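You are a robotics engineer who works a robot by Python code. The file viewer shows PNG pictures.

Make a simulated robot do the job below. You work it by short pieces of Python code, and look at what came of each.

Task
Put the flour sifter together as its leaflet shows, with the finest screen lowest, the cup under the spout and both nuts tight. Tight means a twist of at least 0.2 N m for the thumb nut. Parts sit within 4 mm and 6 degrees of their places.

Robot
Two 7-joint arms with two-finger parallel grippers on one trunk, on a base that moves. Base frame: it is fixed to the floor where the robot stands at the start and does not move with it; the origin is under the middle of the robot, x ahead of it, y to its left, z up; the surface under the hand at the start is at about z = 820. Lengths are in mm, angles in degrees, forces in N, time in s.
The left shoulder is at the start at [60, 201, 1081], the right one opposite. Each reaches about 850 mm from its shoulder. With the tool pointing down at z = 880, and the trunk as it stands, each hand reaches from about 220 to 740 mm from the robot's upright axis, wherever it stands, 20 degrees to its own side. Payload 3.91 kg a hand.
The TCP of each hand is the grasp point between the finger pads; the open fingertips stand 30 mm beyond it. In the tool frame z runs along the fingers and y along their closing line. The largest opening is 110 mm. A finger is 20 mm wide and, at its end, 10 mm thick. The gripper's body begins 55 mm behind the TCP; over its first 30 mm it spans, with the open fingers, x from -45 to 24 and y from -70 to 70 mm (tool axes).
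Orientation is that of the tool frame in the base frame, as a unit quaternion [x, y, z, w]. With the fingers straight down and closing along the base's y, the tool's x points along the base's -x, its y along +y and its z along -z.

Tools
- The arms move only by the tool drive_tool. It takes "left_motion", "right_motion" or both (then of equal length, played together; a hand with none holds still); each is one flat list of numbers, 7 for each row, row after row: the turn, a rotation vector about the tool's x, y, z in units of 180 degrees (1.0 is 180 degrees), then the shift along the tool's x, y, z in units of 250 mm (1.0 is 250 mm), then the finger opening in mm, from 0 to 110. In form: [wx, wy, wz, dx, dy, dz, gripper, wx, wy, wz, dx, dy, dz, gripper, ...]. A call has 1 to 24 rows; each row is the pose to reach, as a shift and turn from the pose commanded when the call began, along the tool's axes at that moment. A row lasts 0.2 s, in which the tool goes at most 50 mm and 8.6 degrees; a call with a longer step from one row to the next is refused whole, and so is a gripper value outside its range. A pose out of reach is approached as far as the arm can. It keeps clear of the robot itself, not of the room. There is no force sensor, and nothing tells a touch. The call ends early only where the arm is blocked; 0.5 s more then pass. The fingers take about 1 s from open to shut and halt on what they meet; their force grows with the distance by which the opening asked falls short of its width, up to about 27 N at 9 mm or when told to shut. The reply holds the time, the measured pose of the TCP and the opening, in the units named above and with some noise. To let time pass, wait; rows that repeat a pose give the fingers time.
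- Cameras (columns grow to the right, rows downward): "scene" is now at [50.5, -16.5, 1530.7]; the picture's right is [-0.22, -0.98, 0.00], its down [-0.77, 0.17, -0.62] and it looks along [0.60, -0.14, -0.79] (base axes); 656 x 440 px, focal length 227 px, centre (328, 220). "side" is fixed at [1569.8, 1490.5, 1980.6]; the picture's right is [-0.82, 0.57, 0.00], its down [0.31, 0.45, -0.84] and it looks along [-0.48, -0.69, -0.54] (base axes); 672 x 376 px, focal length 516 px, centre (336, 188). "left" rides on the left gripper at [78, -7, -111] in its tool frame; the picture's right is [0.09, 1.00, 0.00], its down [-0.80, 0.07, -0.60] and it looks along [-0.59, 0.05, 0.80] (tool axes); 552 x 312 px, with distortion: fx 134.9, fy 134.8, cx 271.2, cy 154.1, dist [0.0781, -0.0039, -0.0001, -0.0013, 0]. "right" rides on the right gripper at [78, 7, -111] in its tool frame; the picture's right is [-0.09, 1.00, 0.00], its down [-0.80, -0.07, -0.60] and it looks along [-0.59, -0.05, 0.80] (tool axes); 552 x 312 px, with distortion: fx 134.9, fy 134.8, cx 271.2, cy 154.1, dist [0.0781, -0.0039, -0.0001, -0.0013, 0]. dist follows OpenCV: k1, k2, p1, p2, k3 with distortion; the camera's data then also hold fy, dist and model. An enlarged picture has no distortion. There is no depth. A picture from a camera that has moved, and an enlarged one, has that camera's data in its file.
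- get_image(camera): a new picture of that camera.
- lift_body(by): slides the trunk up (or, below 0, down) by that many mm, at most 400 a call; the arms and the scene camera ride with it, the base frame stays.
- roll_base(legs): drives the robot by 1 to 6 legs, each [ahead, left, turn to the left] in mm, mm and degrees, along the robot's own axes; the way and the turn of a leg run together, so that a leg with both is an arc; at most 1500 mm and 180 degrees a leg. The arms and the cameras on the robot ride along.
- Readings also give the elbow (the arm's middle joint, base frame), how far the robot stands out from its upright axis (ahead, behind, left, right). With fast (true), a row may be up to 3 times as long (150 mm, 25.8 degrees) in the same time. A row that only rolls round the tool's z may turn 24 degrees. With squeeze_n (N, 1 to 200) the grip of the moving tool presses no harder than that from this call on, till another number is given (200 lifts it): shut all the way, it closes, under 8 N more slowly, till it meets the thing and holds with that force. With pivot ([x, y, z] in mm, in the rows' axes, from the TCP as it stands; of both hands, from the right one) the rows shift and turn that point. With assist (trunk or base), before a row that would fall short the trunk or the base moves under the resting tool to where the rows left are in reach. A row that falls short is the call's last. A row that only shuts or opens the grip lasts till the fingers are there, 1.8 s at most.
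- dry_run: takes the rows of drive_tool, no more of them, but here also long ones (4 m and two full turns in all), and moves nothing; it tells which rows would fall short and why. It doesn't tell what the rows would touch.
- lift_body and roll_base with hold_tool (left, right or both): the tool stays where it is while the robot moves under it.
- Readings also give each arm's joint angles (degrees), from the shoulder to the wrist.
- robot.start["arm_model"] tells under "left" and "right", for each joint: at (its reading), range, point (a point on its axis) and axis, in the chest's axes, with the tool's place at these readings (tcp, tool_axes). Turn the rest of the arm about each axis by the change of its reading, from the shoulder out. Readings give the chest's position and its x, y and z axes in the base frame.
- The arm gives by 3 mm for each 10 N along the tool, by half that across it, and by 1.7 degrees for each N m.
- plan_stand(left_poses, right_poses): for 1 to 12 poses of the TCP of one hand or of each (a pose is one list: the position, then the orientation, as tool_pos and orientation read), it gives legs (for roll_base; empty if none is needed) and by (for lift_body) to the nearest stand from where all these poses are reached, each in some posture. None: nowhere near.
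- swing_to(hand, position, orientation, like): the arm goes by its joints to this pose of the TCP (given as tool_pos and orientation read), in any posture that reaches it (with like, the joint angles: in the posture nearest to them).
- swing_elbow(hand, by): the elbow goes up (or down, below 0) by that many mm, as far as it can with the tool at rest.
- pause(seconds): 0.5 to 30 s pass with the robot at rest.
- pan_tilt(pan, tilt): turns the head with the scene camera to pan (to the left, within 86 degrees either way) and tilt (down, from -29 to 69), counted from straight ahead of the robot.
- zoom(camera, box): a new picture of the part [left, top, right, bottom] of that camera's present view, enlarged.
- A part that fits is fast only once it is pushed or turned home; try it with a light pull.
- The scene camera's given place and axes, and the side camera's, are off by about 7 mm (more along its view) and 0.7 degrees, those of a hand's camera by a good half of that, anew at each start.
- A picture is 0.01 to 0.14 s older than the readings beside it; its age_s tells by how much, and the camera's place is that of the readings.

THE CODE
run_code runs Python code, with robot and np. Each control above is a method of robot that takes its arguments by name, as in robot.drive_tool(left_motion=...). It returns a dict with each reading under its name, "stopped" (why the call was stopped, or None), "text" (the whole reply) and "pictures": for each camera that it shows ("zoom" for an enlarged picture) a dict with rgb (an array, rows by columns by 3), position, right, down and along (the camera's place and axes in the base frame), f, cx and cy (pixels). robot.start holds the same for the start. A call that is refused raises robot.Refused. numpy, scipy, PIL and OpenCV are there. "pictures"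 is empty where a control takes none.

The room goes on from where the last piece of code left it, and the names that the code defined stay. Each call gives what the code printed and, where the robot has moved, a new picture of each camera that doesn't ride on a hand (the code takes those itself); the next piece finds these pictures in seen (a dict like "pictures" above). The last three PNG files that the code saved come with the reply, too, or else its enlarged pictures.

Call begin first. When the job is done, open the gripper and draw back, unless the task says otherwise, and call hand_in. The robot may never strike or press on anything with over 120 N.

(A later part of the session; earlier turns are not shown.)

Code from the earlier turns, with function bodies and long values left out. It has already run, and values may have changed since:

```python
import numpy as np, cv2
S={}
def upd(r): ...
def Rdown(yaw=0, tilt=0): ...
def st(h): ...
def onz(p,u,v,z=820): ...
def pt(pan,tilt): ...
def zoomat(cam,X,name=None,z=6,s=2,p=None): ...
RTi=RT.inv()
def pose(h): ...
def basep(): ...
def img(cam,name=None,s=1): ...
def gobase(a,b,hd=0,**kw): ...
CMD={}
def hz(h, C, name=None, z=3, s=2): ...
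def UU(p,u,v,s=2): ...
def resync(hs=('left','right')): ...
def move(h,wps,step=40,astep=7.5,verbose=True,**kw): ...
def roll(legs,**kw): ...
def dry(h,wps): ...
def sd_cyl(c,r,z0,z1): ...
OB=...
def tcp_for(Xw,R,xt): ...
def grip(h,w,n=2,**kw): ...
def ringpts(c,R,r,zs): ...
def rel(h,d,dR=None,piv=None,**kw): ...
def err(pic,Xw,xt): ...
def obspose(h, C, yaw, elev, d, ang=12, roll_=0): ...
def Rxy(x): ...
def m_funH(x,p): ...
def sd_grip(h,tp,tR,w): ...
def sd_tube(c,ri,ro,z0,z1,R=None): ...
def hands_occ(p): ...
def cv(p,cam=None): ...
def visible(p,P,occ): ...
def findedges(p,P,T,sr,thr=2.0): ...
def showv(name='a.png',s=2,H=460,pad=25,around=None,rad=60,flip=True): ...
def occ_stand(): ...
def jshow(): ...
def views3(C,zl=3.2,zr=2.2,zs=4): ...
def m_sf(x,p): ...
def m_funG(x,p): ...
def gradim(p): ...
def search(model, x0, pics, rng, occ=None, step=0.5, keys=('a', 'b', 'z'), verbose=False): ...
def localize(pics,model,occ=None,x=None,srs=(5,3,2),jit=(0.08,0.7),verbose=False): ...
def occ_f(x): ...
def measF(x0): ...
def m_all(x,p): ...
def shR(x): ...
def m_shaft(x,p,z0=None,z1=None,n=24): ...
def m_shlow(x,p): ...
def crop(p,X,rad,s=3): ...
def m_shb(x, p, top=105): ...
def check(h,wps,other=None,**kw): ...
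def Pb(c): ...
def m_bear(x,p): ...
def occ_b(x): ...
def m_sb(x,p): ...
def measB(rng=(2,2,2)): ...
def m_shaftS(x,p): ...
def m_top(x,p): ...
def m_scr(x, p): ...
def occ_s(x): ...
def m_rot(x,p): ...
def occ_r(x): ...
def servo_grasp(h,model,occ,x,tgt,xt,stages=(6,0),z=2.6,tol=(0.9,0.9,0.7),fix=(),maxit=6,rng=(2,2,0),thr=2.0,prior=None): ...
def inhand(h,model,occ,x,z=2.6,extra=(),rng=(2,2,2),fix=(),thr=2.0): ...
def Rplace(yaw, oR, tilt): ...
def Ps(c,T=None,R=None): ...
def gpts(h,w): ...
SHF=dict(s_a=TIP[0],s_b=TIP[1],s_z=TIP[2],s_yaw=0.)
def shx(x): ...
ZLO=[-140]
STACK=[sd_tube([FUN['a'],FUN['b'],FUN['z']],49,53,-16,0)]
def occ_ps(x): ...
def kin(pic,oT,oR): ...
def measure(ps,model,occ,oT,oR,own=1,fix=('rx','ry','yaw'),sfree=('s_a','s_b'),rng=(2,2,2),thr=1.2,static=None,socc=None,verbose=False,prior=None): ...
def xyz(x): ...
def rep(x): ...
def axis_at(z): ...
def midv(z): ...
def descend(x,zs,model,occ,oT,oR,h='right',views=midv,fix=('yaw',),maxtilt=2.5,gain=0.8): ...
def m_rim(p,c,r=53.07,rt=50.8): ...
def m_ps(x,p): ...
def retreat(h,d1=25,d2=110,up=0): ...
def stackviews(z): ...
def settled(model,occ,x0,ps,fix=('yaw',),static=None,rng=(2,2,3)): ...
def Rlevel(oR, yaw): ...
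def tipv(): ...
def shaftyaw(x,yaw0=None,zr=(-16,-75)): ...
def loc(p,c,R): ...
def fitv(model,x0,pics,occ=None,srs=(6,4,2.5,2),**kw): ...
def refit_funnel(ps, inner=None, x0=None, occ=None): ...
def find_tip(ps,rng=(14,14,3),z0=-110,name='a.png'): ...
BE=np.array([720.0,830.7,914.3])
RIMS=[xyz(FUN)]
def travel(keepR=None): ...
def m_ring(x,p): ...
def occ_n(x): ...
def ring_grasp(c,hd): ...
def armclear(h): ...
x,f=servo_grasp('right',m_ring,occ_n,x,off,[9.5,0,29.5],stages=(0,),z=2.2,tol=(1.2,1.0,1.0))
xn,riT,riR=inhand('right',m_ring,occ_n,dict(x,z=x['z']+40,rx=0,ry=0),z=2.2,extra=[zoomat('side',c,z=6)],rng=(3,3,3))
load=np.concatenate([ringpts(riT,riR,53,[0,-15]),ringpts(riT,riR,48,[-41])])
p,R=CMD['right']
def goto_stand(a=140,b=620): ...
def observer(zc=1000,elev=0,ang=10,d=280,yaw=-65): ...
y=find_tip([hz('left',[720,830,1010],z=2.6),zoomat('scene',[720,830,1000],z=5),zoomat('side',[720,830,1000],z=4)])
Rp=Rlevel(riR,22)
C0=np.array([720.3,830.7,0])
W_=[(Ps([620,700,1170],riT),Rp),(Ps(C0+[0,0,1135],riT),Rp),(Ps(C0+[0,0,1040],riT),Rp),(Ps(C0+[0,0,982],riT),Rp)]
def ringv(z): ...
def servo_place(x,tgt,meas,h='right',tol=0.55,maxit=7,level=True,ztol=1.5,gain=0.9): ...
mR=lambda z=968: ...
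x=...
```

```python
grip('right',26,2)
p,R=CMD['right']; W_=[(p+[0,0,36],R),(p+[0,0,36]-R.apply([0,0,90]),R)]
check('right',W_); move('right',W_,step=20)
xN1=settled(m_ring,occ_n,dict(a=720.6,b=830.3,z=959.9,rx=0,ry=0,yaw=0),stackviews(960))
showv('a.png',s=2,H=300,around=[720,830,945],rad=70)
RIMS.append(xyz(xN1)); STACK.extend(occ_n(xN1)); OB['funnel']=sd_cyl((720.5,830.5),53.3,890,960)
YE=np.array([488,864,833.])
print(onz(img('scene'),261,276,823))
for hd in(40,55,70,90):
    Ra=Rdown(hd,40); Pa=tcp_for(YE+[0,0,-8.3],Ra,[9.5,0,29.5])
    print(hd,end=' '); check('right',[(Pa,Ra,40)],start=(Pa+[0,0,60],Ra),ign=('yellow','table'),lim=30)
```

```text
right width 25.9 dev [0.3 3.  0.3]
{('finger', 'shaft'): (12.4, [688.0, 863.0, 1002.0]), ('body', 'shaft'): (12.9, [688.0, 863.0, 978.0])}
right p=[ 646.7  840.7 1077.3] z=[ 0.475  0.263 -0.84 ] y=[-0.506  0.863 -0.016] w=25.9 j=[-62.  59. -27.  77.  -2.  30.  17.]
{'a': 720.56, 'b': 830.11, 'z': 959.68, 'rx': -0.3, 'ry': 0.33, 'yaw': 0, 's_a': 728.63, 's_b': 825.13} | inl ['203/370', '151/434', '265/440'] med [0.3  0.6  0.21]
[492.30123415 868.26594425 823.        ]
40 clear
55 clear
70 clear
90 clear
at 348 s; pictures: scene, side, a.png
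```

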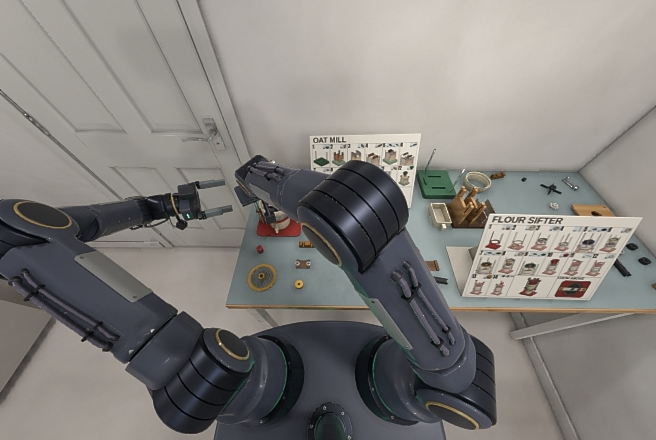

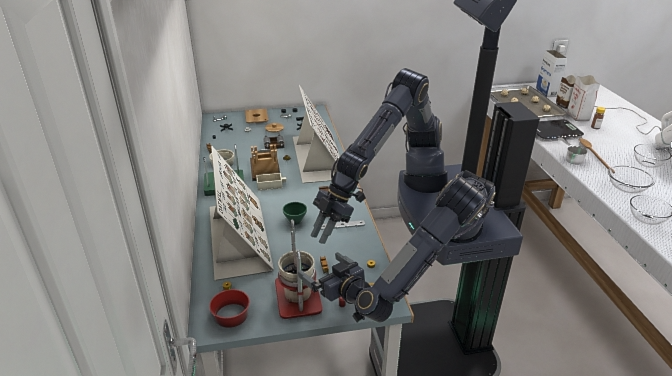

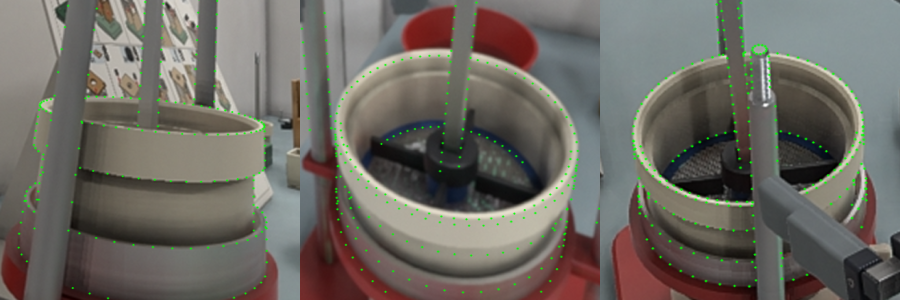

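```python
def pick_hub(name,c0,hd,model,occ,via,x0=None,depth=-8.3,op=42,z=2.6):
    Ra=Rdown(hd,40); Pa=tcp_for(np.array(c0,float)+[0,0,depth+22],Ra,[9.5,0,29.5])
    W_=via+[(Pa+[0,0,70],Ra,op),(Pa,Ra,op)]
    b=check('right',W_+[(Pa-[0,0,22],Ra,op)],ign=(name,'table'),lim=12); t=dry('right',W_)
    if b or 'every row' not in t: print(t); raise SystemExit('not clear')
    move('right',W_); upd(robot.pause(seconds=0.5)); armclear('right')
    x=dict(x0 or {},a=c0[0],b=c0[1],z=c0[2]); f=hz('right',xyz(x),z=z)
    x=fitv(model,search(model,x,[f],(8,8,1),occ,step=0.7),[f],occ,srs=(5,3,2))
    x,f=servo_grasp('right',model,occ,x,np.array([0,0,depth]),[9.5,0,29.5],z=z,stages=(7,0))
    return x
def close_lift(x,model,occ,z=2.6,name=None):
    grip('right',0,3); rel('right',[0,0,30],verbose=False); upd(robot.pause(seconds=0.5))
    if name in OB: del OB[name]
    out=inhand('right',model,occ,dict(x,z=x['z']+30,rx=0,ry=0),z=z,extra=[zoomat('side',xyz(x)+[0,0,30],z=6)],rng=(3,3,3)); print(out[1]); return out
x=pick_hub('yellow',[490,866,833],55,m_scr,occ_s,[([560,800,1060],Rdown(45,38),42)])
showv('b.png',s=2,H=260)
xq2,scT,scR=close_lift(x,m_scr,occ_s,name='yellow'); showv('a.png',s=2,H=260)
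```

```text
clear
right p=[486.2 858.  876.2] z=[ 0.372  0.527 -0.764] y=[-0.819  0.573 -0.004] w=42.1 j=[-65.  74. -15. 105.  -3. -22.   8.]
arm clear nut1 148 elbow [ 336.  673. 1329.]
{'a': 491.48, 'b': 867.22, 'z': 832.91} | inl ['152/172'] med [0.23]
7 [ -1.8   -0.87 -16.32] {'a': 491.5, 'b': 867.2, 'z': 833.0}
0 [-0.61  1.61 -6.57] {'a': 491.8, 'b': 865.5, 'z': 832.3}
0 [ 1.27  0.   -0.6 ] {'a': 492.7, 'b': 866.3, 'z': 832.3}
0 [ 1.23 -0.09 -0.5 ] {'a': 492.1, 'b': 867.0, 'z': 832.9}
0 [ 1.21 -0.1  -0.41] {'a': 493.8, 'b': 867.1, 'z': 832.6}
0 [ 1.24 -0.08 -0.29] {'a': 494.0, 'b': 867.3, 'z': 832.5}
0 [ 1.2  -0.06 -0.36] {'a': 493.8, 'b': 869.7, 'z': 831.6}
right width 18.4 dev [2.5 2.7 3.5]
{'a': 495.51, 'b': 868.86, 'z': 857.68, 'rx': -0.55, 'ry': -0.11} | inl ['99/172', '24/172'] med [0.26 0.67]
[ 3.73977336  0.13904187 24.21821057]
at 356 s; pictures: scene, side, b.png, a.png
```

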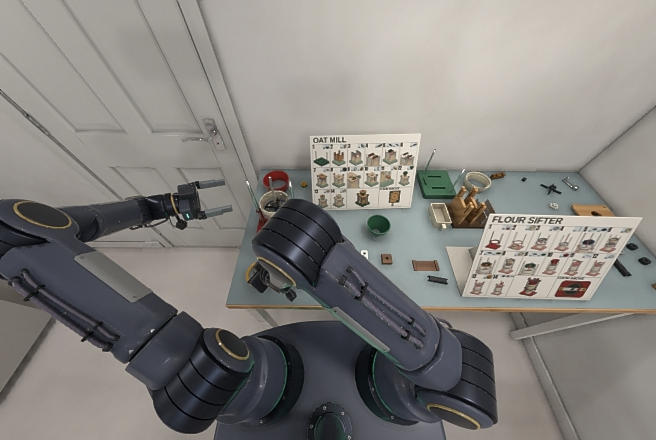

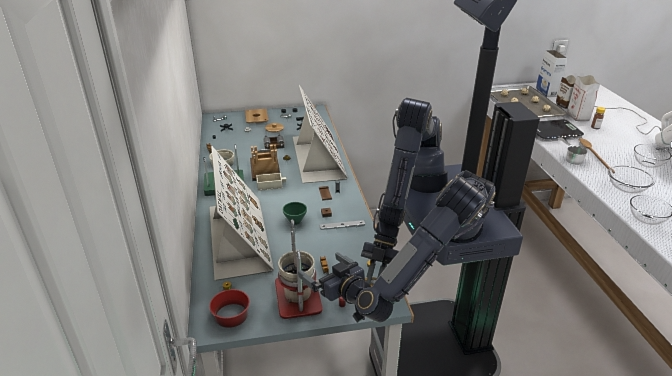

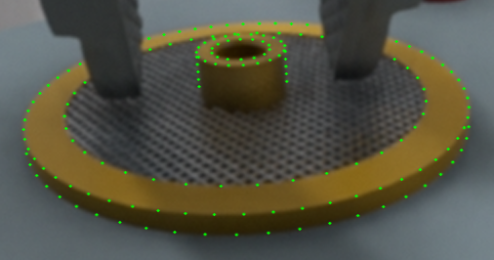

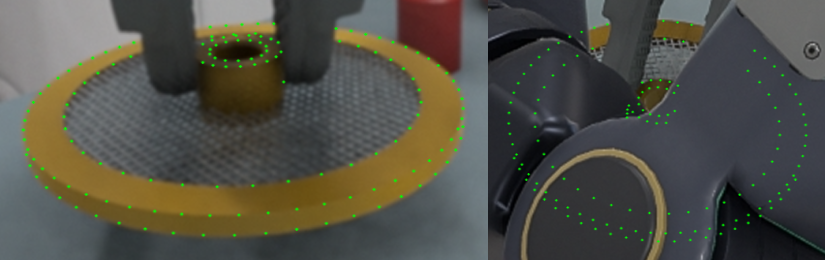

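```python
def tipc(): return np.array([SHF['s_a'],SHF['s_b'],1072.])
def tipv(): c=tipc(); return [hz('left',c-[0,0,12],z=3.3),hz('right',c-[0,0,10],z=2.0),zoomat('side',c,z=5)]
ZLO[0]=-100
def over_tip(model,occ,oT,oR,R,h0,h1,fix,tol,rad=50,lowpts=-13.7):
    global x
    y=find_tip([hz('left',[720,830,1010],z=2.6),zoomat('side',[720,830,1000],z=4)],z0=ZLO[0],name=None); SHF.update(s_a=y['a'],s_b=y['b'])
    OB['shaft']=sd_cyl((y['a'],y['b']),6,900,1072)
    ld=ringpts(oT,oR,rad,[lowpts])
    W_=[(CMD['right'][0]+[0,0,120],CMD['right'][1]),(Ps([600,780,1072+h0+14],oT,R),R),(Ps(tipc()+[0,0,h0+14],oT,R),R),(Ps(tipc()+[0,0,h0],oT,R),R)]
    if CMD['right'][0][2]>1100: W_=W_[1:]
    b=check('right',W_,extra=ld,lim=7,ign=('table',)); t=dry('right',W_)
    if b or 'every row' not in t: print(t); raise SystemExit('not clear')
    move('right',W_); upd(robot.pause(seconds=0.5))
    x=measure(tipv(),model,occ,oT,oR,fix=fix,rng=(3,3,3)); e=rep(x)
    for i in range(8):
        if np.abs(e[:2]).max()<tol and e[2]<h1+2: break
        dR=Rxy(x).inv() if np.hypot(x['rx'],x['ry'])>0.5 else None
        rel('right',[-e[0]*.9,-e[1]*.9,(h1+4 if np.abs(e[:2]).max()>2.5 else h1)-e[2]],dR,xyz(x) if dR is not None else None,verbose=False); x=measure(tipv(),model,occ,oT,oR,fix=fix); e=rep(x)
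    return x
Rp=Rlevel(scR,5-55)
x=over_tip(m_scr,occ_s,scT,scR,Rp,25,18,('yaw',),0.7)
showv('a.png',s=2,H=360,around=tipc(),rad=75)
```

```text
{'a': 728.54, 'b': 824.6, 'z': 1071.39, 'yaw': 2.65, 'ry': 2.79, 'rx': 2.17} | inl ['138/156', '141/174'] med [0.14 0.27]
foot [720.9 830.6 913.7]
clear
right p=[ 714.4  827.6 1117.4] z=[ 0.641  0.057 -0.765] y=[-0.087  0.996  0.001] w=18.4 j=[-67.  69. -45.  62.   2.  40.  40.]
part-tip [-2.56  3.71 24.93] kin-fit [ 0.45 -0.14 -0.47] tip [ 728.75  824.85 1072.  ] rot [  0.14   0.37 -50.01]
part-tip [ 0.55 -0.1  21.4 ] kin-fit [ 0.35  0.   -0.43] tip [ 728.8   824.77 1072.  ] rot [  0.09   0.41 -50.06]
part-tip [-1.53 -0.36 19.09] kin-fit [ 0.42  0.02 -0.6 ] tip [ 728.78  824.79 1072.  ] rot [ 5.000e-02  3.900e-01 -5.003e+01]
part-tip [ 1.36 -0.49 17.29] kin-fit [ 0.47  0.03 -0.46] tip [ 728.76  824.78 1072.  ] rot [  0.07   0.46 -50.11]
part-tip [-0.87  0.02 18.31] kin-fit [ 0.39 -0.   -0.38] tip [ 728.79  824.73 1072.  ] rot [  0.07   0.35 -50.03]
part-tip [ 0.61 -0.3  18.47] kin-fit [ 0.48  0.02 -0.43] tip [ 728.67  825.   1072.  ] rot [ 5.000e-02  4.700e-01 -5.001e+01]
at 363 s; pictures: scene, side, a.png
```

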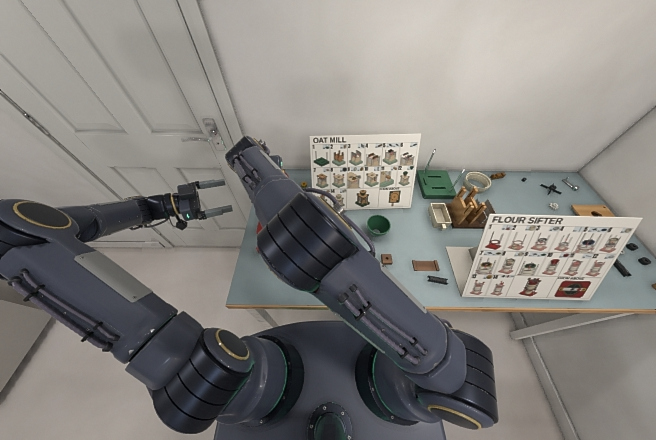

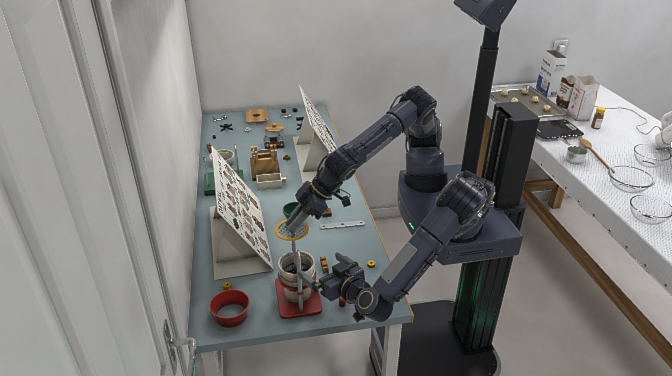

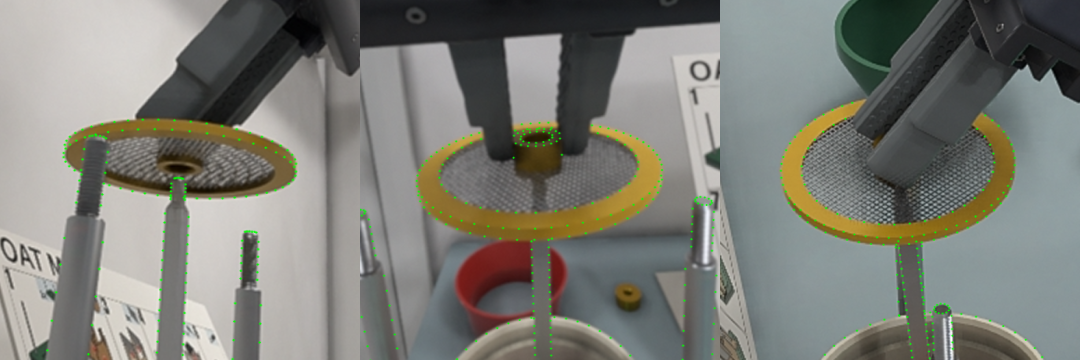

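```python
def axis_at(z):
    t=np.clip((z-BE[2])/45,0,1); return np.r_[BE[:2]+(AX-BE[:2])*t,z]
AX=np.array([720.5,830.3])
def engage(x,model,occ,oT,oR,fix,ztop):
    e=xyz(x)-xyz(shx(x))
    rel('right',[-e[0]*.7,-e[1]*.7,ztop-x['z']],verbose=False); x=measure(tipv(),model,occ,oT,oR,fix=fix); e=rep(x)
    if abs(x['z']-ztop)>2.5 or np.hypot(x['rx'],x['ry'])>2: raise SystemExit('caught')
    rel('right',[AX[0]-x['a'],AX[1]-x['b'],-1],verbose=False,step=6); SHF.update(s_a=AX[0],s_b=AX[1]); upd(robot.pause(seconds=0.5))
    x=measure(tipv(),model,occ,oT,oR,fix=fix); e=rep(x); return x
x=engage(x,m_scr,occ_s,scT,scR,('yaw',),1076)
x=descend(x,[1058,1030,1003,979],m_scr,occ_s,scT,scR)
showv('a.png',s=2,H=360,around=xyz(x),rad=75)
```

```text
part-tip [0.55 0.69 2.95] kin-fit [ 0.39 -0.01 -0.32] tip [ 728.93  824.52 1072.  ] rot [ 3.00e-02  3.30e-01 -5.01e+01]
part-tip [-0.54  1.85  2.37] kin-fit [ 0.03  0.1  -0.37] tip [ 722.22  828.24 1072.  ] rot [ 5.000e-02  2.100e-01 -5.007e+01]
z 1056.5 off [ 1.01 -0.97] kin-fit [ 0.6 -0.1 -0.4] tip [721.1 830.3] rot [  0.1   0.3 -50.1] dev [ 2.4  0.7 -2.8]
z 1030.9 off [-0.54  0.35] kin-fit [ 0.6 -0.1 -0.3] tip [720.5 830.9] rot [  0.2   0.2 -50.1] dev [ 3.   1.9 -0.4]
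z 1002.9 off [-0.51  0.06] kin-fit [ 0.8  0.1 -0.7] tip [720.4 830.9] rot [  0.3   0.3 -50.1] dev [ 0.9  2.3 -0.3]
z 977.4 off [-0.35 -0.89] kin-fit [ 0.8  0.1 -0.5] tip [720.2 830.4] rot [  0.1   0.5 -50.1] dev [ 1.1  0.9 -0.9]
at 368 s; pictures: scene, side, a.png
```

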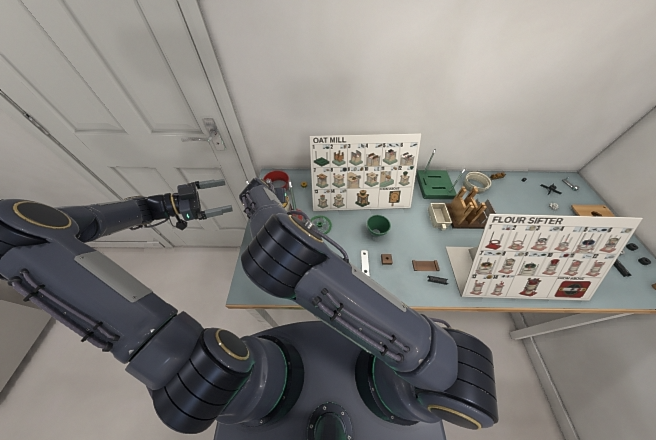

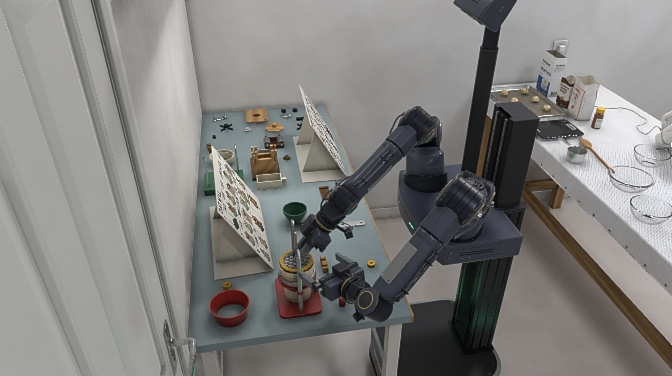

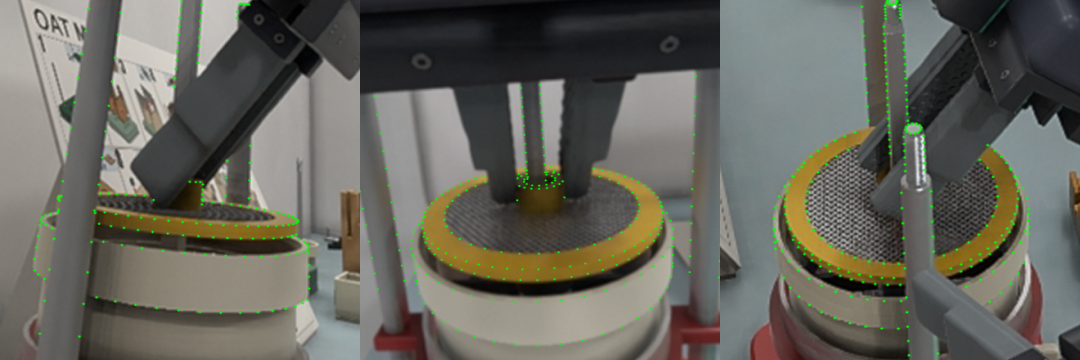

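```python
x=descend(x,[970,963.2],m_scr,occ_s,scT,scR)
if abs(x['z']-963)>1.8: raise SystemExit
grip('right',34,2); move('right',retreat('right'),step=25); upd(robot.pause(seconds=0.5))
xS2=settled(m_scr,occ_s,dict(a=720.5,b=830.3,z=962.7,rx=0,ry=0,yaw=0),stackviews(975))
showv('a.png',s=2,H=280,around=[720,830,955],rad=70)
def leave(b=-60,a=140):
    WL,WR=travel()
    if check('right',WR,lim=20) or check('left',WL,lim=20): raise SystemExit
    move('right',WR); move('left',WL); gobase(140,b)
    if a!=140: gobase(a,b)
leave(-60); pt(-25,55)
q1=zoomat('scene',[560,-400,830],'b.png',z=6,s=1.5)
```

```text
z 971.4 off [-0.23 -0.59] kin-fit [ 0.6 -0.1 -0.4] tip [720.3 830.9] rot [  0.1   0.2 -50. ] dev [ 1.4  1.5 -2.3]
z 964.1 off [-0.72 -0.21] kin-fit [ 0.4 -0.2 -0.2] tip [720.5 830.4] rot [  0.1  -0.  -49.9] dev [ 0.1  0.4 -0.3]
right width 34.6 dev [ 0.2  0.5 -0.3]
right p=[ 638.9  822.7 1072.6] z=[ 0.641  0.06  -0.766] y=[-0.089  0.996  0.003] w=34.6 j=[-79.  68. -47.  81.   1.  30.  47.]
{'a': 720.08, 'b': 830.13, 'z': 962.72, 'rx': -0.16, 'ry': 0.14, 'yaw': 0, 's_a': 720.49, 's_b': 830.84} | inl ['186/338', '306/404', '255/422'] med [0.34 0.26 0.27]
clear
clear
right p=[ 462.8  368.4 1232.3] z=[-0.003  0.005 -1.   ] y=[0.004 1.    0.005] w=34.6 j=[-87. -21. -58. 105. -35.  97.  32.]
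left p=[ 441.3  958.5 1229.5] z=[-0.001  0.004 -1.   ] y=[-0.005  1.     0.004] w=110.1 j=[ 44. -14.  31. 104. -12.  84. -12.]
base [136.6 -63.    0.7] None [373.0, 287.0, 398.0, 502.0]
at 385 s; pictures: scene, side, a.png, b.png
```

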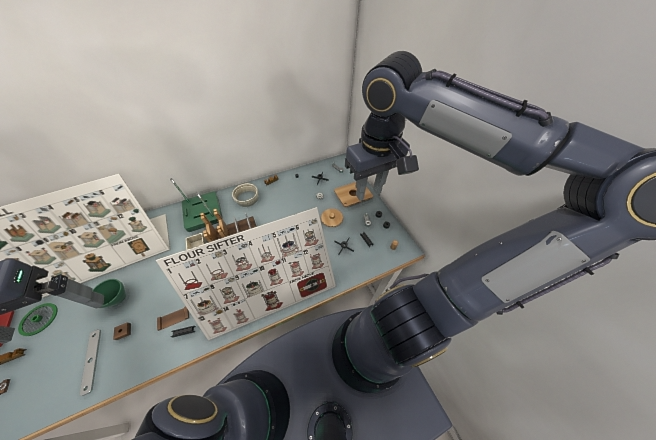

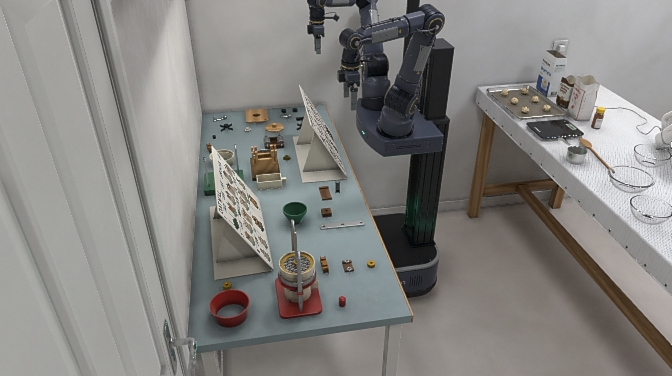

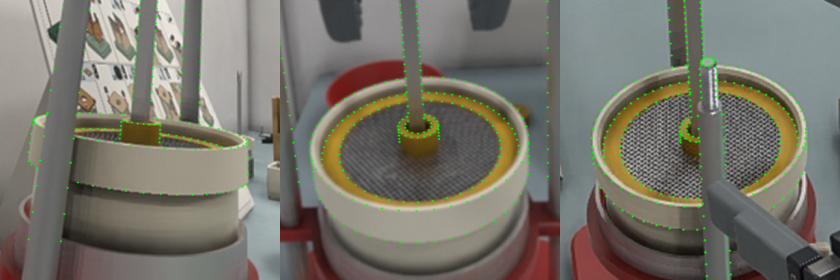

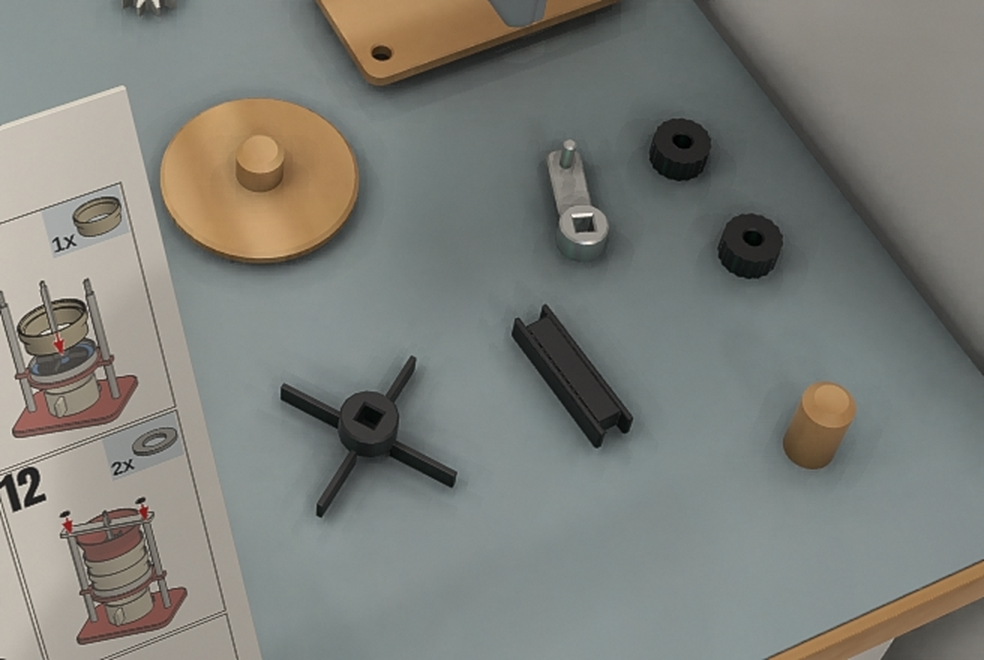

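```python
SHF.update(s_a=xS2['s_a'],s_b=xS2['s_b']); STACK.extend(occ_s(xS2))
c=onz(*UU(q1,368,415,1.5),840.3); t=onz(*UU(q1,283,385,1.5),830); yaw0=np.degrees(np.arctan2(t[1]-c[1],t[0]-c[0]))
xr=fitv(m_rot,dict(a=c[0],b=c[1],z=840.3,yaw=yaw0),[q1],occ_r,fix=('z',),srs=(5,3,2))
gobase(70,30)
r=upd(robot.swing_elbow(hand='right',by=100)); print(r['stopped'],S['stands out'],st('right')); resync(); armclear('right')
OB['rotor2']=sd_cyl((xr['a'],xr['b']),43,820,830)
for n,(u,v,z,r_,top) in dict(chan=(572,375,830,38,838),wknob=(812,445,822,12,856),bn1=(680,150,826,14,836),bn2=(750,245,826,14,836),crank=(578,205,826,32,845)).items():
    c=onz(*UU(q1,u,v,1.5),z); OB[n]=sd_cyl(c,r_,820,top); print(n,np.round(c))
showv('a.png',s=2,H=200)
```

```text
{'a': 541.47, 'b': -327.56, 'z': 840.3, 'yaw': 34.48} | inl ['116/126'] med [0.07]
base [70.6 25.8  0.2] None [372.0, 287.0, 398.0, 502.0]
None [366.0, 287.0, 398.0, 354.0] right p=[ 391.7 -235.7 1232. ] z=[-0.002 -0.002 -1.   ] y=[ 0.009  1.    -0.002] w=34.6 j=[ 26.  -9.  30. 104. -15.  85.   6.]
arm clear rwall 261 elbow [  83. -270. 1464.]
chan [ 528. -420.  830.]
wknob [ 460. -499.  822.]
bn1 [ 615. -529.  826.]
bn2 [ 556. -529.  826.]
crank [ 607. -470.  826.]
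at 389 s; pictures: scene, side, a.png
```

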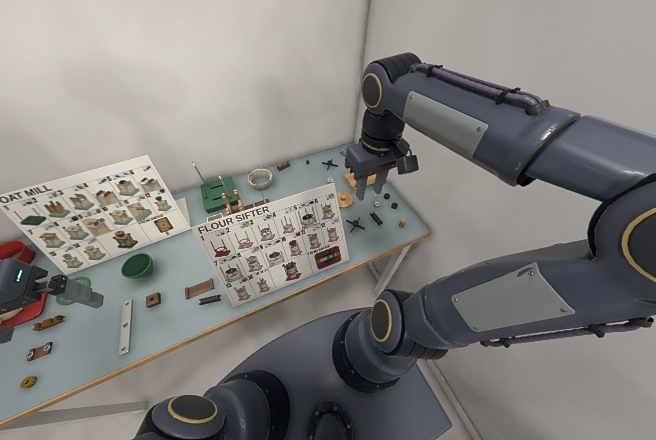

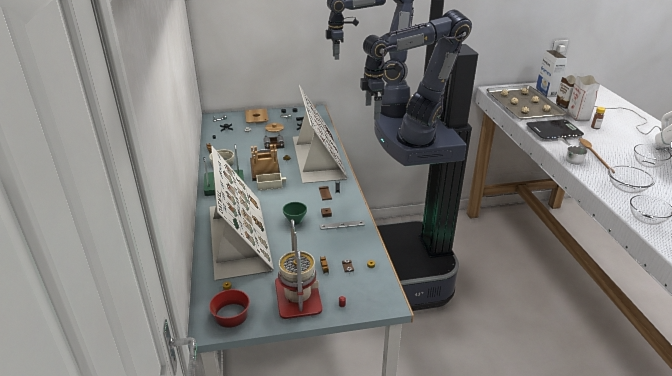

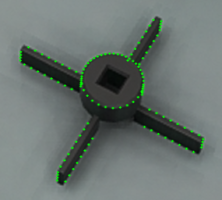

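```python
def servo_grasp(h,model,occ,x,tgt,xt,stages=(6,0),z=2.6,tol=(1.1,1.1,0.8),fix=(),maxit=4,rng=(2,2,0),thr=2.0,prior=None):
    for stg in stages:
        last=None
        for i in range(maxit):
            c=np.array([x['a'],x['b'],x['z']]); f=hz(h,c,z=z)
            x=fitv(model,search(model,x,[f],rng,occ),[f],occ,srs=(3,2,1.5),verbose=False,fix=fix,thr=thr,prior=prior)
            d=err(f,np.array([x['a'],x['b'],x['z']])+tgt+[0,0,stg],xt); print(stg,np.round(d,2),{k:round(float(v),1) for k,v in x.items()})
            if (np.abs(d)<np.array(tol)*(1 if stg==stages[-1] else 1.6)).all() or i==maxit-1: break
            if last is not None and np.abs(d-last).max()<0.2: print('touching?'); break
            last=d; rel(h,d*[0.85,0.85,1],verbose=False)
            if stg!=stages[-1]: break
    return x,f
x=pick_hub('rotor2',xyz(xr),xr['yaw'],m_rot,occ_r,[([430,-370,1150],Rdown(25,20),44)],x0=dict(yaw=xr['yaw']),depth=-8.0,op=44,z=3)
print(S['stands out'])
xr2,roT,roR=close_lift(x,m_rot,occ_r,z=3,name='rotor2'); showv('a.png',s=2,H=260)
```

```text
clear
right p=[ 535.3 -337.7  881.9] z=[ 0.528  0.369 -0.765] y=[-0.569  0.822  0.005] w=44.3 j=[  59.   45.   23.  106.   40.   15. -122.]
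arm clear rwall 84 elbow [ 257. -447. 1298.]
{'yaw': 34.49, 'a': 543.1, 'b': -326.46, 'z': 840.35} | inl ['94/126'] med [0.15]
7 [ -2.79   3.48 -14.09] {'yaw': 34.5, 'a': 543.2, 'b': -326.4, 'z': 840.3}
0 [-0.04 -1.63 -6.88] {'yaw': 34.5, 'a': 541.8, 'b': -328.6, 'z': 839.0}
0 [ 0.68 -2.86 -0.84] {'yaw': 34.5, 'a': 542.8, 'b': -327.6, 'z': 838.6}
0 [ 0.1  -1.36 -0.02] {'yaw': 34.4, 'a': 543.2, 'b': -328.5, 'z': 840.1}
0 [-0.35 -0.55 -0.11] {'yaw': 34.4, 'a': 540.8, 'b': -328.7, 'z': 838.9}
[500.0, 287.0, 397.0, 559.0]
right width 23.9 dev [ 2.5  2.2 -2.5]
{'yaw': 34.84, 'a': 537.94, 'b': -329.25, 'z': 868.4, 'rx': 0.03, 'ry': -0.12} | inl ['69/126', '31/126'] med [0.24 0.12]
[ 5.35880434  0.2947113  22.29876317]
at 398 s; pictures: scene, side, a.png
```

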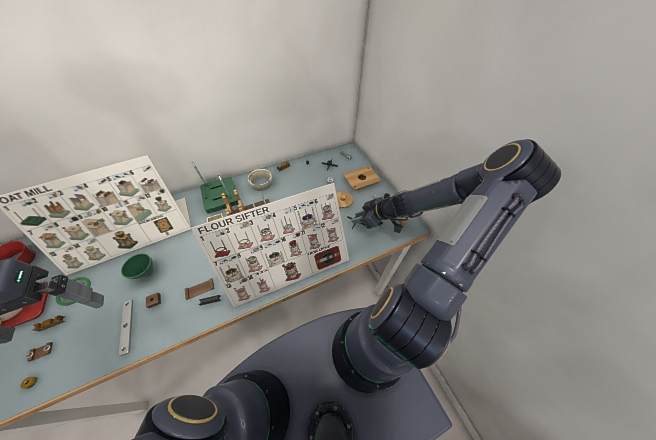

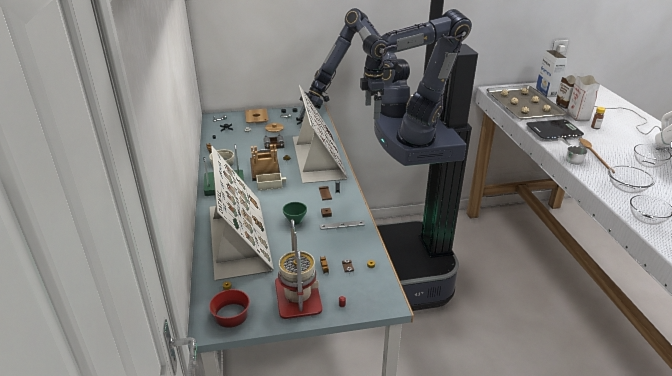

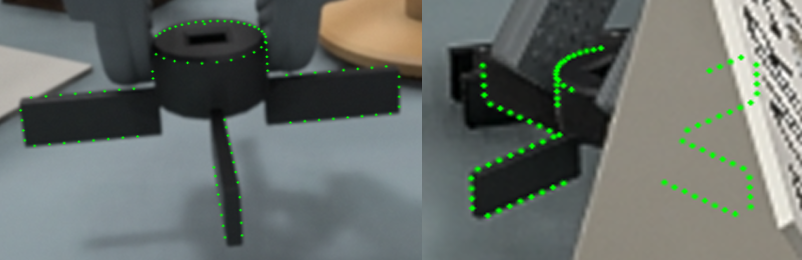

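```python
def wallgap(): 
    g=basep()[1]-S['stands out'][3]+586; return round(g)
def elbow_up(h,by=60):
    r=upd(robot.swing_elbow(hand=h,by=by)); print('elbow',np.round(RTi.apply(S[h+'_elbow'])),r['stopped'],'wallgap',wallgap(),np.round(pose(h)[0]-CMD[h][0],1))
load=ringpts(roT,roR,41.5,[-10,-20])
rel('right',[-10,0,50]); print(wallgap()); elbow_up('right',50)
p,R=CMD['right']; R2=Rlevel(roR,10)
for w in ([p+[-25,10,90],R],[p+[-50,40,190],R2],[[500,-230,1200],R2]):
    if check('right',[w],extra=load,lim=20): break
    move('right',[w]); print(wallgap())
    if wallgap()<45: elbow_up('right',50)
```

```text
right p=[ 520.9 -335.1  939.2] z=[ 0.53   0.366 -0.765] y=[-0.568  0.823  0.001] w=23.9 j=[  56.   34.   20.  111.   41.   20. -118.]
94
elbow [ 295. -351. 1382.] None wallgap 115 [ 1.3  0.8 -1.7]
clear
right p=[ 494.5 -326.2 1029.4] z=[ 0.53   0.365 -0.765] y=[-0.565  0.825  0.002] w=23.9 j=[  19.   16.  -22.  117.   53.   38. -120.]
135
clear
right p=[ 470.1 -295.4 1130.4] z=[ 0.634  0.105 -0.767] y=[-0.165  0.986 -0.002] w=23.9 j=[  9.  -9. -11. 127.   7.  21. -44.]
213
clear
right p=[ 502.4 -231.  1199.1] z=[ 0.634  0.111 -0.765] y=[-0.167  0.986  0.004] w=23.9 j=[ 13. -10.  11. 119. -13.  31.  -9.]
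247
at 404 s; pictures: scene, side
```

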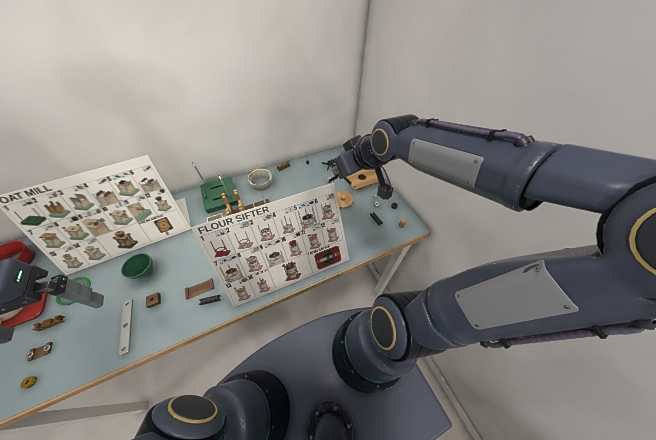

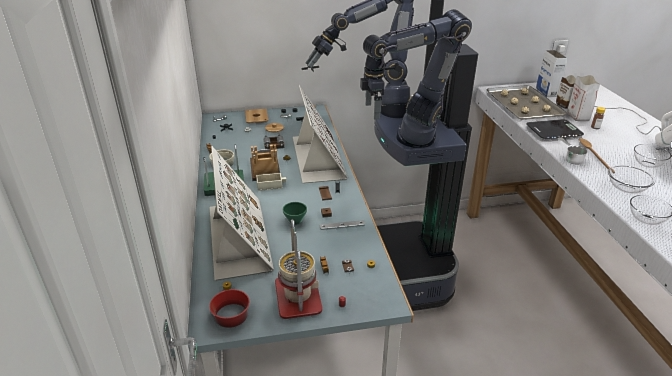

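```python
def goto_stand(a=140,b=615):
    if basep()[0]>a+30: gobase(a,basep()[1])
    gobase(a,b)
goto_stand(); pt(0,55); observer(); upd(robot.pause(seconds=0.5))
TIP=tipc(); ZLO[0]=-90
y=find_tip([hz('left',[720,830,1010],z=2.6),zoomat('side',[720,830,1000],z=4)],z0=-90,name=None); SHF.update(s_a=y['a'],s_b=y['b']); TIP=tipc()
yy=shaftyaw({},0); SHF['s_yaw']=yy['yaw']; showv('b.png',s=3,H=200,around=TIP-[0,0,25],rad=25)
Rp=Rlevel(roR,yy['yaw'])
x=over_tip(m_rot,occ_r,roT,roR,Rp,28,15,(),0.5,rad=41.5,lowpts=-20.4)
showv('a.png',s=2,H=300,around=tipc(),rad=50)
```

```text
base [142.1 603.8   1.4] None [459.0, 287.0, 397.0, 366.0]
clear
left p=[ 661.2  975.4 1059.7] z=[ 0.416 -0.893 -0.169] y=[0.907 0.422 0.006] w=110.1 j=[  50.   47.   16.   74.   49.   81. -129.]
{'a': 720.25, 'b': 830.61, 'z': 1071.65, 'yaw': 2.33, 'ry': -0.11, 'rx': 0.02} | inl ['128/156', '134/174'] med [0.22 0.21]
foot [720.5 830.7 913.6]
{'a': 719.88, 'yaw': -0.83, 'ry': 0.07} | inl ['84/90'] med [0.09]
{'a': 720.26, 'b': 830.57, 'z': 1071.66, 'yaw': 2.28, 'ry': -0.1, 'rx': 0.04} | inl ['127/156', '132/174'] med [0.22 0.22]
foot [720.5 830.7 913.7]
clear
right p=[ 709.6  827.7 1118.5] z=[ 0.641 -0.011 -0.768] y=[0.021 1.    0.003] w=23.9 j=[-35.  69.  32.  54. -82.  71.  78.]
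part-tip [-2.79 -1.87 26.61] kin-fit [ 1.03 -0.12  1.56] tip [ 720.44  830.71 1072.  ] rot [ 0.11  0.06 -0.78]
part-tip [-0.71  0.72 19.19] kin-fit [ 0.95 -0.12 -0.24] tip [ 720.48  830.65 1072.  ] rot [ 0.05  0.09 -0.87]
part-tip [ 0.09  0.27 13.84] kin-fit [ 1.12 -0.11 -0.22] tip [ 720.43  830.71 1072.  ] rot [ 0.05  0.1  -0.91]
at 419 s; pictures: scene, side, b.png, a.png
```

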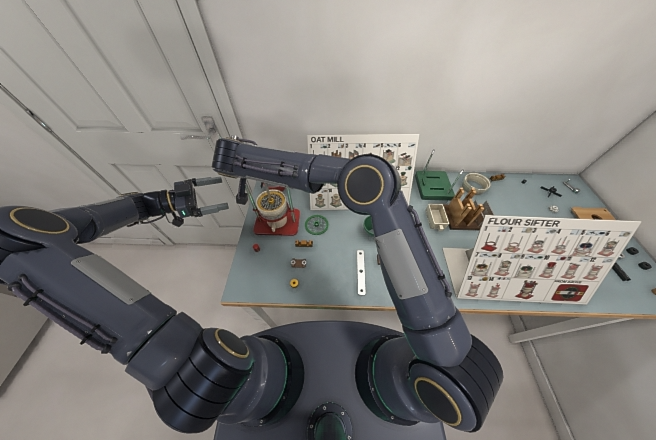

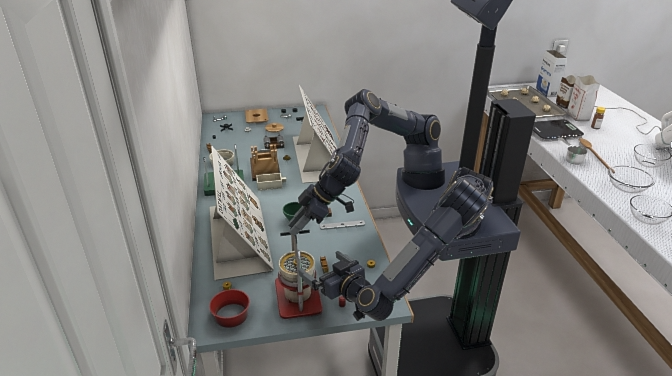

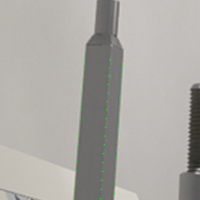

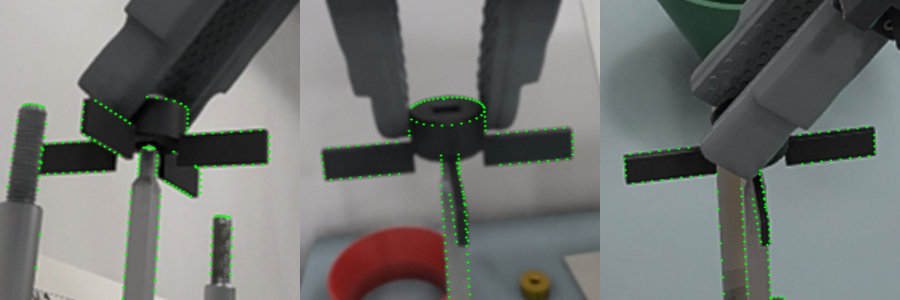

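```python
armclear('right'); AX=np.array([720.4,830.6])
x=descend(x,[1078,1068,1056],m_rot,occ_r,roT,roR,views=lambda z:tipv(),fix=())
if abs(x['z']-1056)>3: raise SystemExit
x=descend(x,[1030,1004,985,976],m_rot,occ_r,roT,roR,fix=()); armclear('right')
if abs(x['z']-975.8)>2: raise SystemExit
grip('right',40,2); move('right',retreat('right'),step=25); upd(robot.pause(seconds=0.5))
xR2=settled(m_rot,occ_r,dict(a=720.4,b=830.5,z=975.5,rx=0,ry=0,yaw=-0.8),stackviews(985),fix=())
showv('a.png',s=2,H=280,around=[720,830,965],rad=70)
```

```text
arm clear shaft 178 elbow [ 458.  544. 1308.]
z 1078.4 off [0.72 0.42] kin-fit [ 0.9 -0.1 -0.2] tip [720.5 830.7] rot [-0.1  0.1 -0.9] dev [ 0.5 -0.9 -2.6]
z 1069.2 off [-1.49  0.86] kin-fit [ 1.2 -0.3 -0.3] tip [719.4 831.2] rot [-0.2  0.2 -0.9] dev [-2.1  0.8 -0.8]
z 1054.3 off [ 0.01 -0.07] kin-fit [ 0.4 -0.1  0.1] tip [720.4 830.9] rot [-0.1  0.2 -0.8] dev [-2.3  0.5 -1.4]
z 1029.4 off [0.33 0.  ] kin-fit [0.2 0.1 0.4] tip [720.7 830.7] rot [-0.1  0.2 -0.9] dev [-1.2  0.2 -1.4]
z 1005.5 off [0.82 0.93] kin-fit [ 0.2 -0.1  0.2] tip [720.8 831.3] rot [-0.   0.  -0.8] dev [-1.5 -0.2 -1.6]
z 984.8 off [ 0.88 -1.58] kin-fit [0.1 0.1 0.6] tip [720.8 827.9] rot [ 0.   0.3 -0.8] dev [ 0.3 -1.5 -1.8]
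z 976.2 off [-0.01 -0.24] kin-fit [ 0.3 -0.   0.4] tip [720.2 830.9] rot [ 0.4  0.2 -0.7] dev [-0.3  0.4 -1.9]
arm clear shaft 102 elbow [ 475.  560. 1268.]
right width 39.7 dev [ 0.   0.6 -2. ]
right p=[ 640.1  829.6 1085.2] z=[ 0.641 -0.01  -0.768] y=[0.019 1.    0.002] w=39.7 j=[-37.  66.  30.  70. -83.  70.  93.]
{'a': 720.13, 'b': 830.55, 'z': 975.64, 'rx': -0.16, 'ry': -0.19, 'yaw': -0.67, 's_a': 720.53, 's_b': 830.83} | inl ['196/346', '282/358', '252/376'] med [0.34 0.25 0.32]
at 426 s; pictures: scene, side, a.png
```

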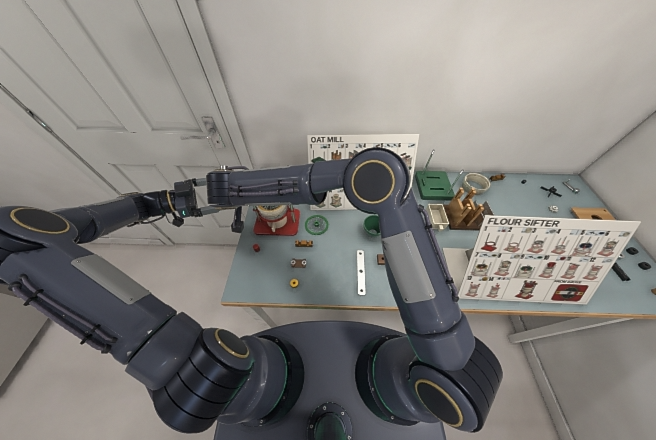

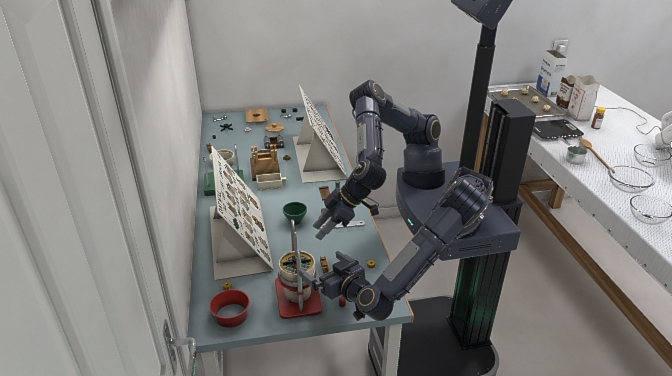

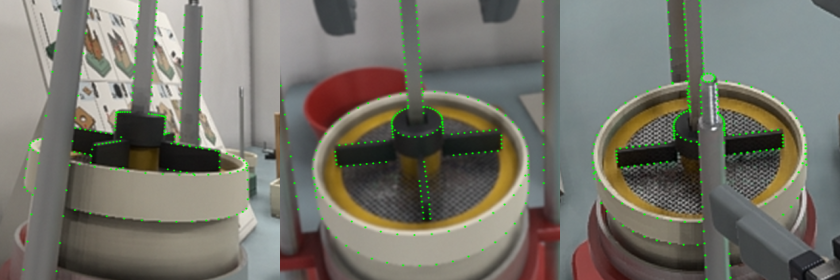

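```python
SHF.update(s_a=xR2['s_a'],s_b=xR2['s_b'])
def leave(b=-60,a=140):
    WL,WR=travel()
    if check('right',WR,lim=20): raise SystemExit
    move('right',WR,verbose=False)
    if check('left',WL,lim=20): raise SystemExit
    move('left',WL,verbose=False); elbow_up('right',100)
    if b-S['stands out'][3]+586<60: raise SystemExit('elbow')
    gobase(min(a,140),b)
    if a>140: gobase(a,b)
leave(-40,240); pt(-5,50)
N1=dict(a=938.9,b=-47.2,z=860.)
for hd in(35,45,55,65):
    Ra,off=ring_grasp(xyz(N1),hd); Pa=tcp_for(xyz(N1)+off,Ra,[9.5,0,29.5])
    print(hd,end=' '); check('right',[(Pa,Ra,34)],start=(Pa+[0,0,150],Ra),ign=('ring1','table'),lim=45); print(dry('right',[(Pa+[0,0,300],Ra),(Pa,Ra)]))
```

```text
clear
clear
elbow [ 150.  346. 1469.] None wallgap 864 [-2.7  1.3  1.1]
base [126.  -44.3  -0.3] None [360.0, 287.0, 392.0, 326.0]
base [241.9 -39.   -0.3] None [361.0, 287.0, 391.0, 326.0]
35 {('body', 'rack'): (45.0, [901.0, -15.0, 866.0]), ('body', 'plates'): (5.3, [901.0, -15.0, 866.0]), ('cam', 'plates'): (15.5, [901.0, -15.0, 866.0]), ('finger', 'plates'): (36.2, [901.0, -15.0, 866.0]), ('finger', 'gbase'): (38.8, [901.0, -15.0, 866.0]), ('wrist', 'plates'): (29.8, [901.0, -15.0, 866.0]), ('cam', 'rollers'): (40.0, [901.0, -15.0, 866.0])}
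every row is in reach
45 {('finger', 'plates'): (30.8, [896.0, -22.0, 866.0]), ('body', 'plates'): (0.5, [896.0, -22.0, 866.0]), ('wrist', 'plates'): (33.6, [896.0, -22.0, 866.0]), ('cam', 'plates'): (36.5, [896.0, -22.0, 866.0]), ('cam', 'rollers'): (33.1, [896.0, -22.0, 866.0])}
every row is in reach
55 {('finger', 'plates'): (28.1, [893.0, -30.0, 866.0]), ('body', 'plates'): (-2.4, [893.0, -30.0, 866.0]), ('wrist', 'plates'): (41.5, [893.0, -30.0, 866.0]), ('cam', 'rollers'): (39.4, [893.0, -30.0, 866.0])}
every row is in reach
65 {('finger', 'plates'): (28.1, [890.0, -38.0, 866.0]), ('body', 'plates'): (2.2, [890.0, -38.0, 866.0])}
every row is in reach
at 441 s; pictures: scene, side
```

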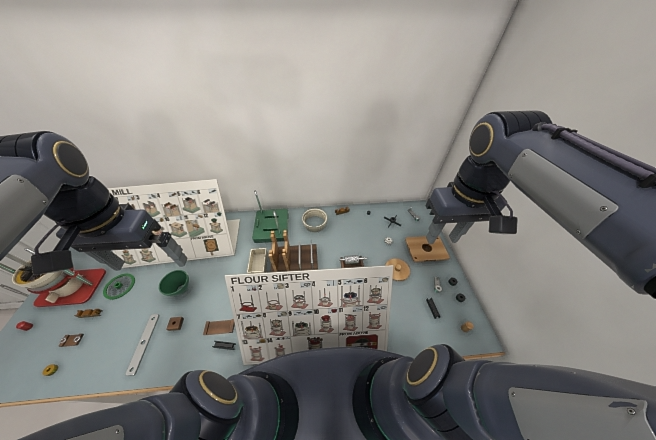

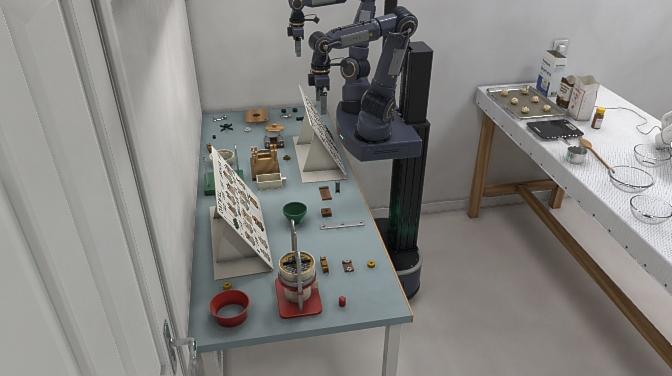

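```python
HD=88
Ra,off=ring_grasp(xyz(N1),HD); Pa=tcp_for(xyz(N1)+off,Ra,[9.5,0,29.5])
W_=[([720,-200,1230],Rdown(45,15),34),(Pa+[-10,0,270],Ra,34),(Pa+[0,0,130],Ra,34),(Pa+[0,0,42],Ra,34)]
b=check('right',W_+[(Pa,Ra,34)],ign=('ring1','table'),lim=30); print(dry('right',W_+[(Pa,Ra)]))
if min([v[0] for v in b.values()]+[99])<12: raise SystemExit
for w in W_:
    move('right',[w]); 
    if armclear('right')<35: raise SystemExit
upd(robot.pause(seconds=0.5))
f=hz('right',xyz(N1),z=2.2)
x=fitv(m_ring,search(m_ring,N1,[f],(6,6,1),occ_n,step=0.7),[f],occ_n,srs=(4,3,2)); showv('a.png',s=2,H=300,pad=60)
print(err(f,xyz(x)+off,[9.5,0,29.5]))
```

```text
{('body', 'plates'): (27.4, [891.0, -58.0, 866.0])}
every row is in reach
right p=[ 716.  -202.3 1232.3] z=[ 0.184  0.184 -0.966] y=[-0.71   0.705 -0.001] w=33.9 j=[ 27.  22.  57.  86. -32.  78. -14.]
arm clear rwall 128 elbow [ 413. -403. 1417.]
right p=[ 878.7  -57.7 1134.3] z=[ 0.019  0.541 -0.841] y=[-0.999  0.036 -0.   ] w=33.9 j=[  6.  65.  59.  44. -40.  81. -59.]
arm clear leafS 101 elbow [ 606. -322. 1262.]
right p=[890.6 -59.  995.8] z=[ 0.019  0.541 -0.841] y=[-0.999  0.036 -0.   ] w=33.9 j=[ 12.  76.  55.  49. -44.  68. -64.]
arm clear leafS 61 elbow [ 621. -330. 1197.]
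right p=[890.9 -59.  907.3] z=[ 0.018  0.546 -0.838] y=[-0.999  0.035  0.001] w=33.9 j=[ 14.  85.  54.  48. -48.  62. -68.]
arm clear leafS 34 elbow [ 624. -329. 1148.]
Traceback (most recent call last):
  File "code100", line 9, in <module>
    if armclear('right')<35: raise SystemExit
                             ^^^^^^^^^^^^^^^^
SystemExit
at 448 s; pictures: scene, side
```

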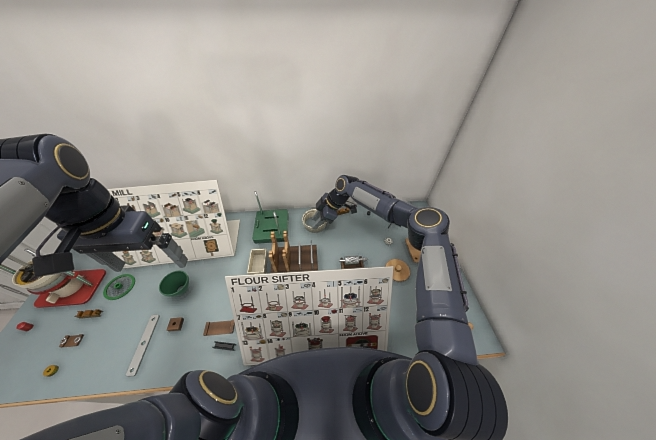

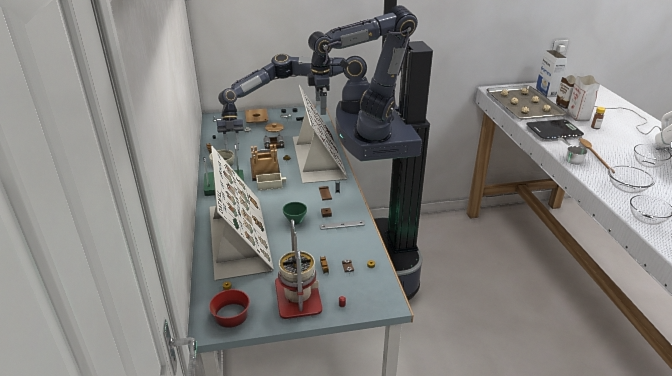

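```python
roll([[8,-50,0]],hold_tool='right'); armclear('right'); print(wallgap(),st('right'))
upd(robot.pause(seconds=0.5))
f=hz('right',xyz(N1),z=2.2)
x=fitv(m_ring,search(m_ring,N1,[f],(6,6,1),occ_n,step=0.7),[f],occ_n,srs=(4,3,2)); showv('a.png',s=2,H=300,pad=60)
print(err(f,xyz(x)+off,[9.5,0,29.5]))
```

```text
base [ 2.47e+02 -8.90e+01  1.00e-01] None [700.0, 287.0, 392.0, 335.0]
arm clear leafS 51 elbow [ 640. -345. 1149.]
162 right p=[890.9 -55.2 907.5] z=[ 0.018  0.544 -0.839] y=[-0.999  0.033 -0.   ] w=33.9 j=[  9.  86.  52.  47. -48.  59. -63.]
{'a': 939.95, 'b': -47.49, 'z': 860.33} | inl ['119/190'] med [0.4]
[ -0.53123889  -2.65126024 -41.98191615]
at 451 s; pictures: scene, side, a.png
```

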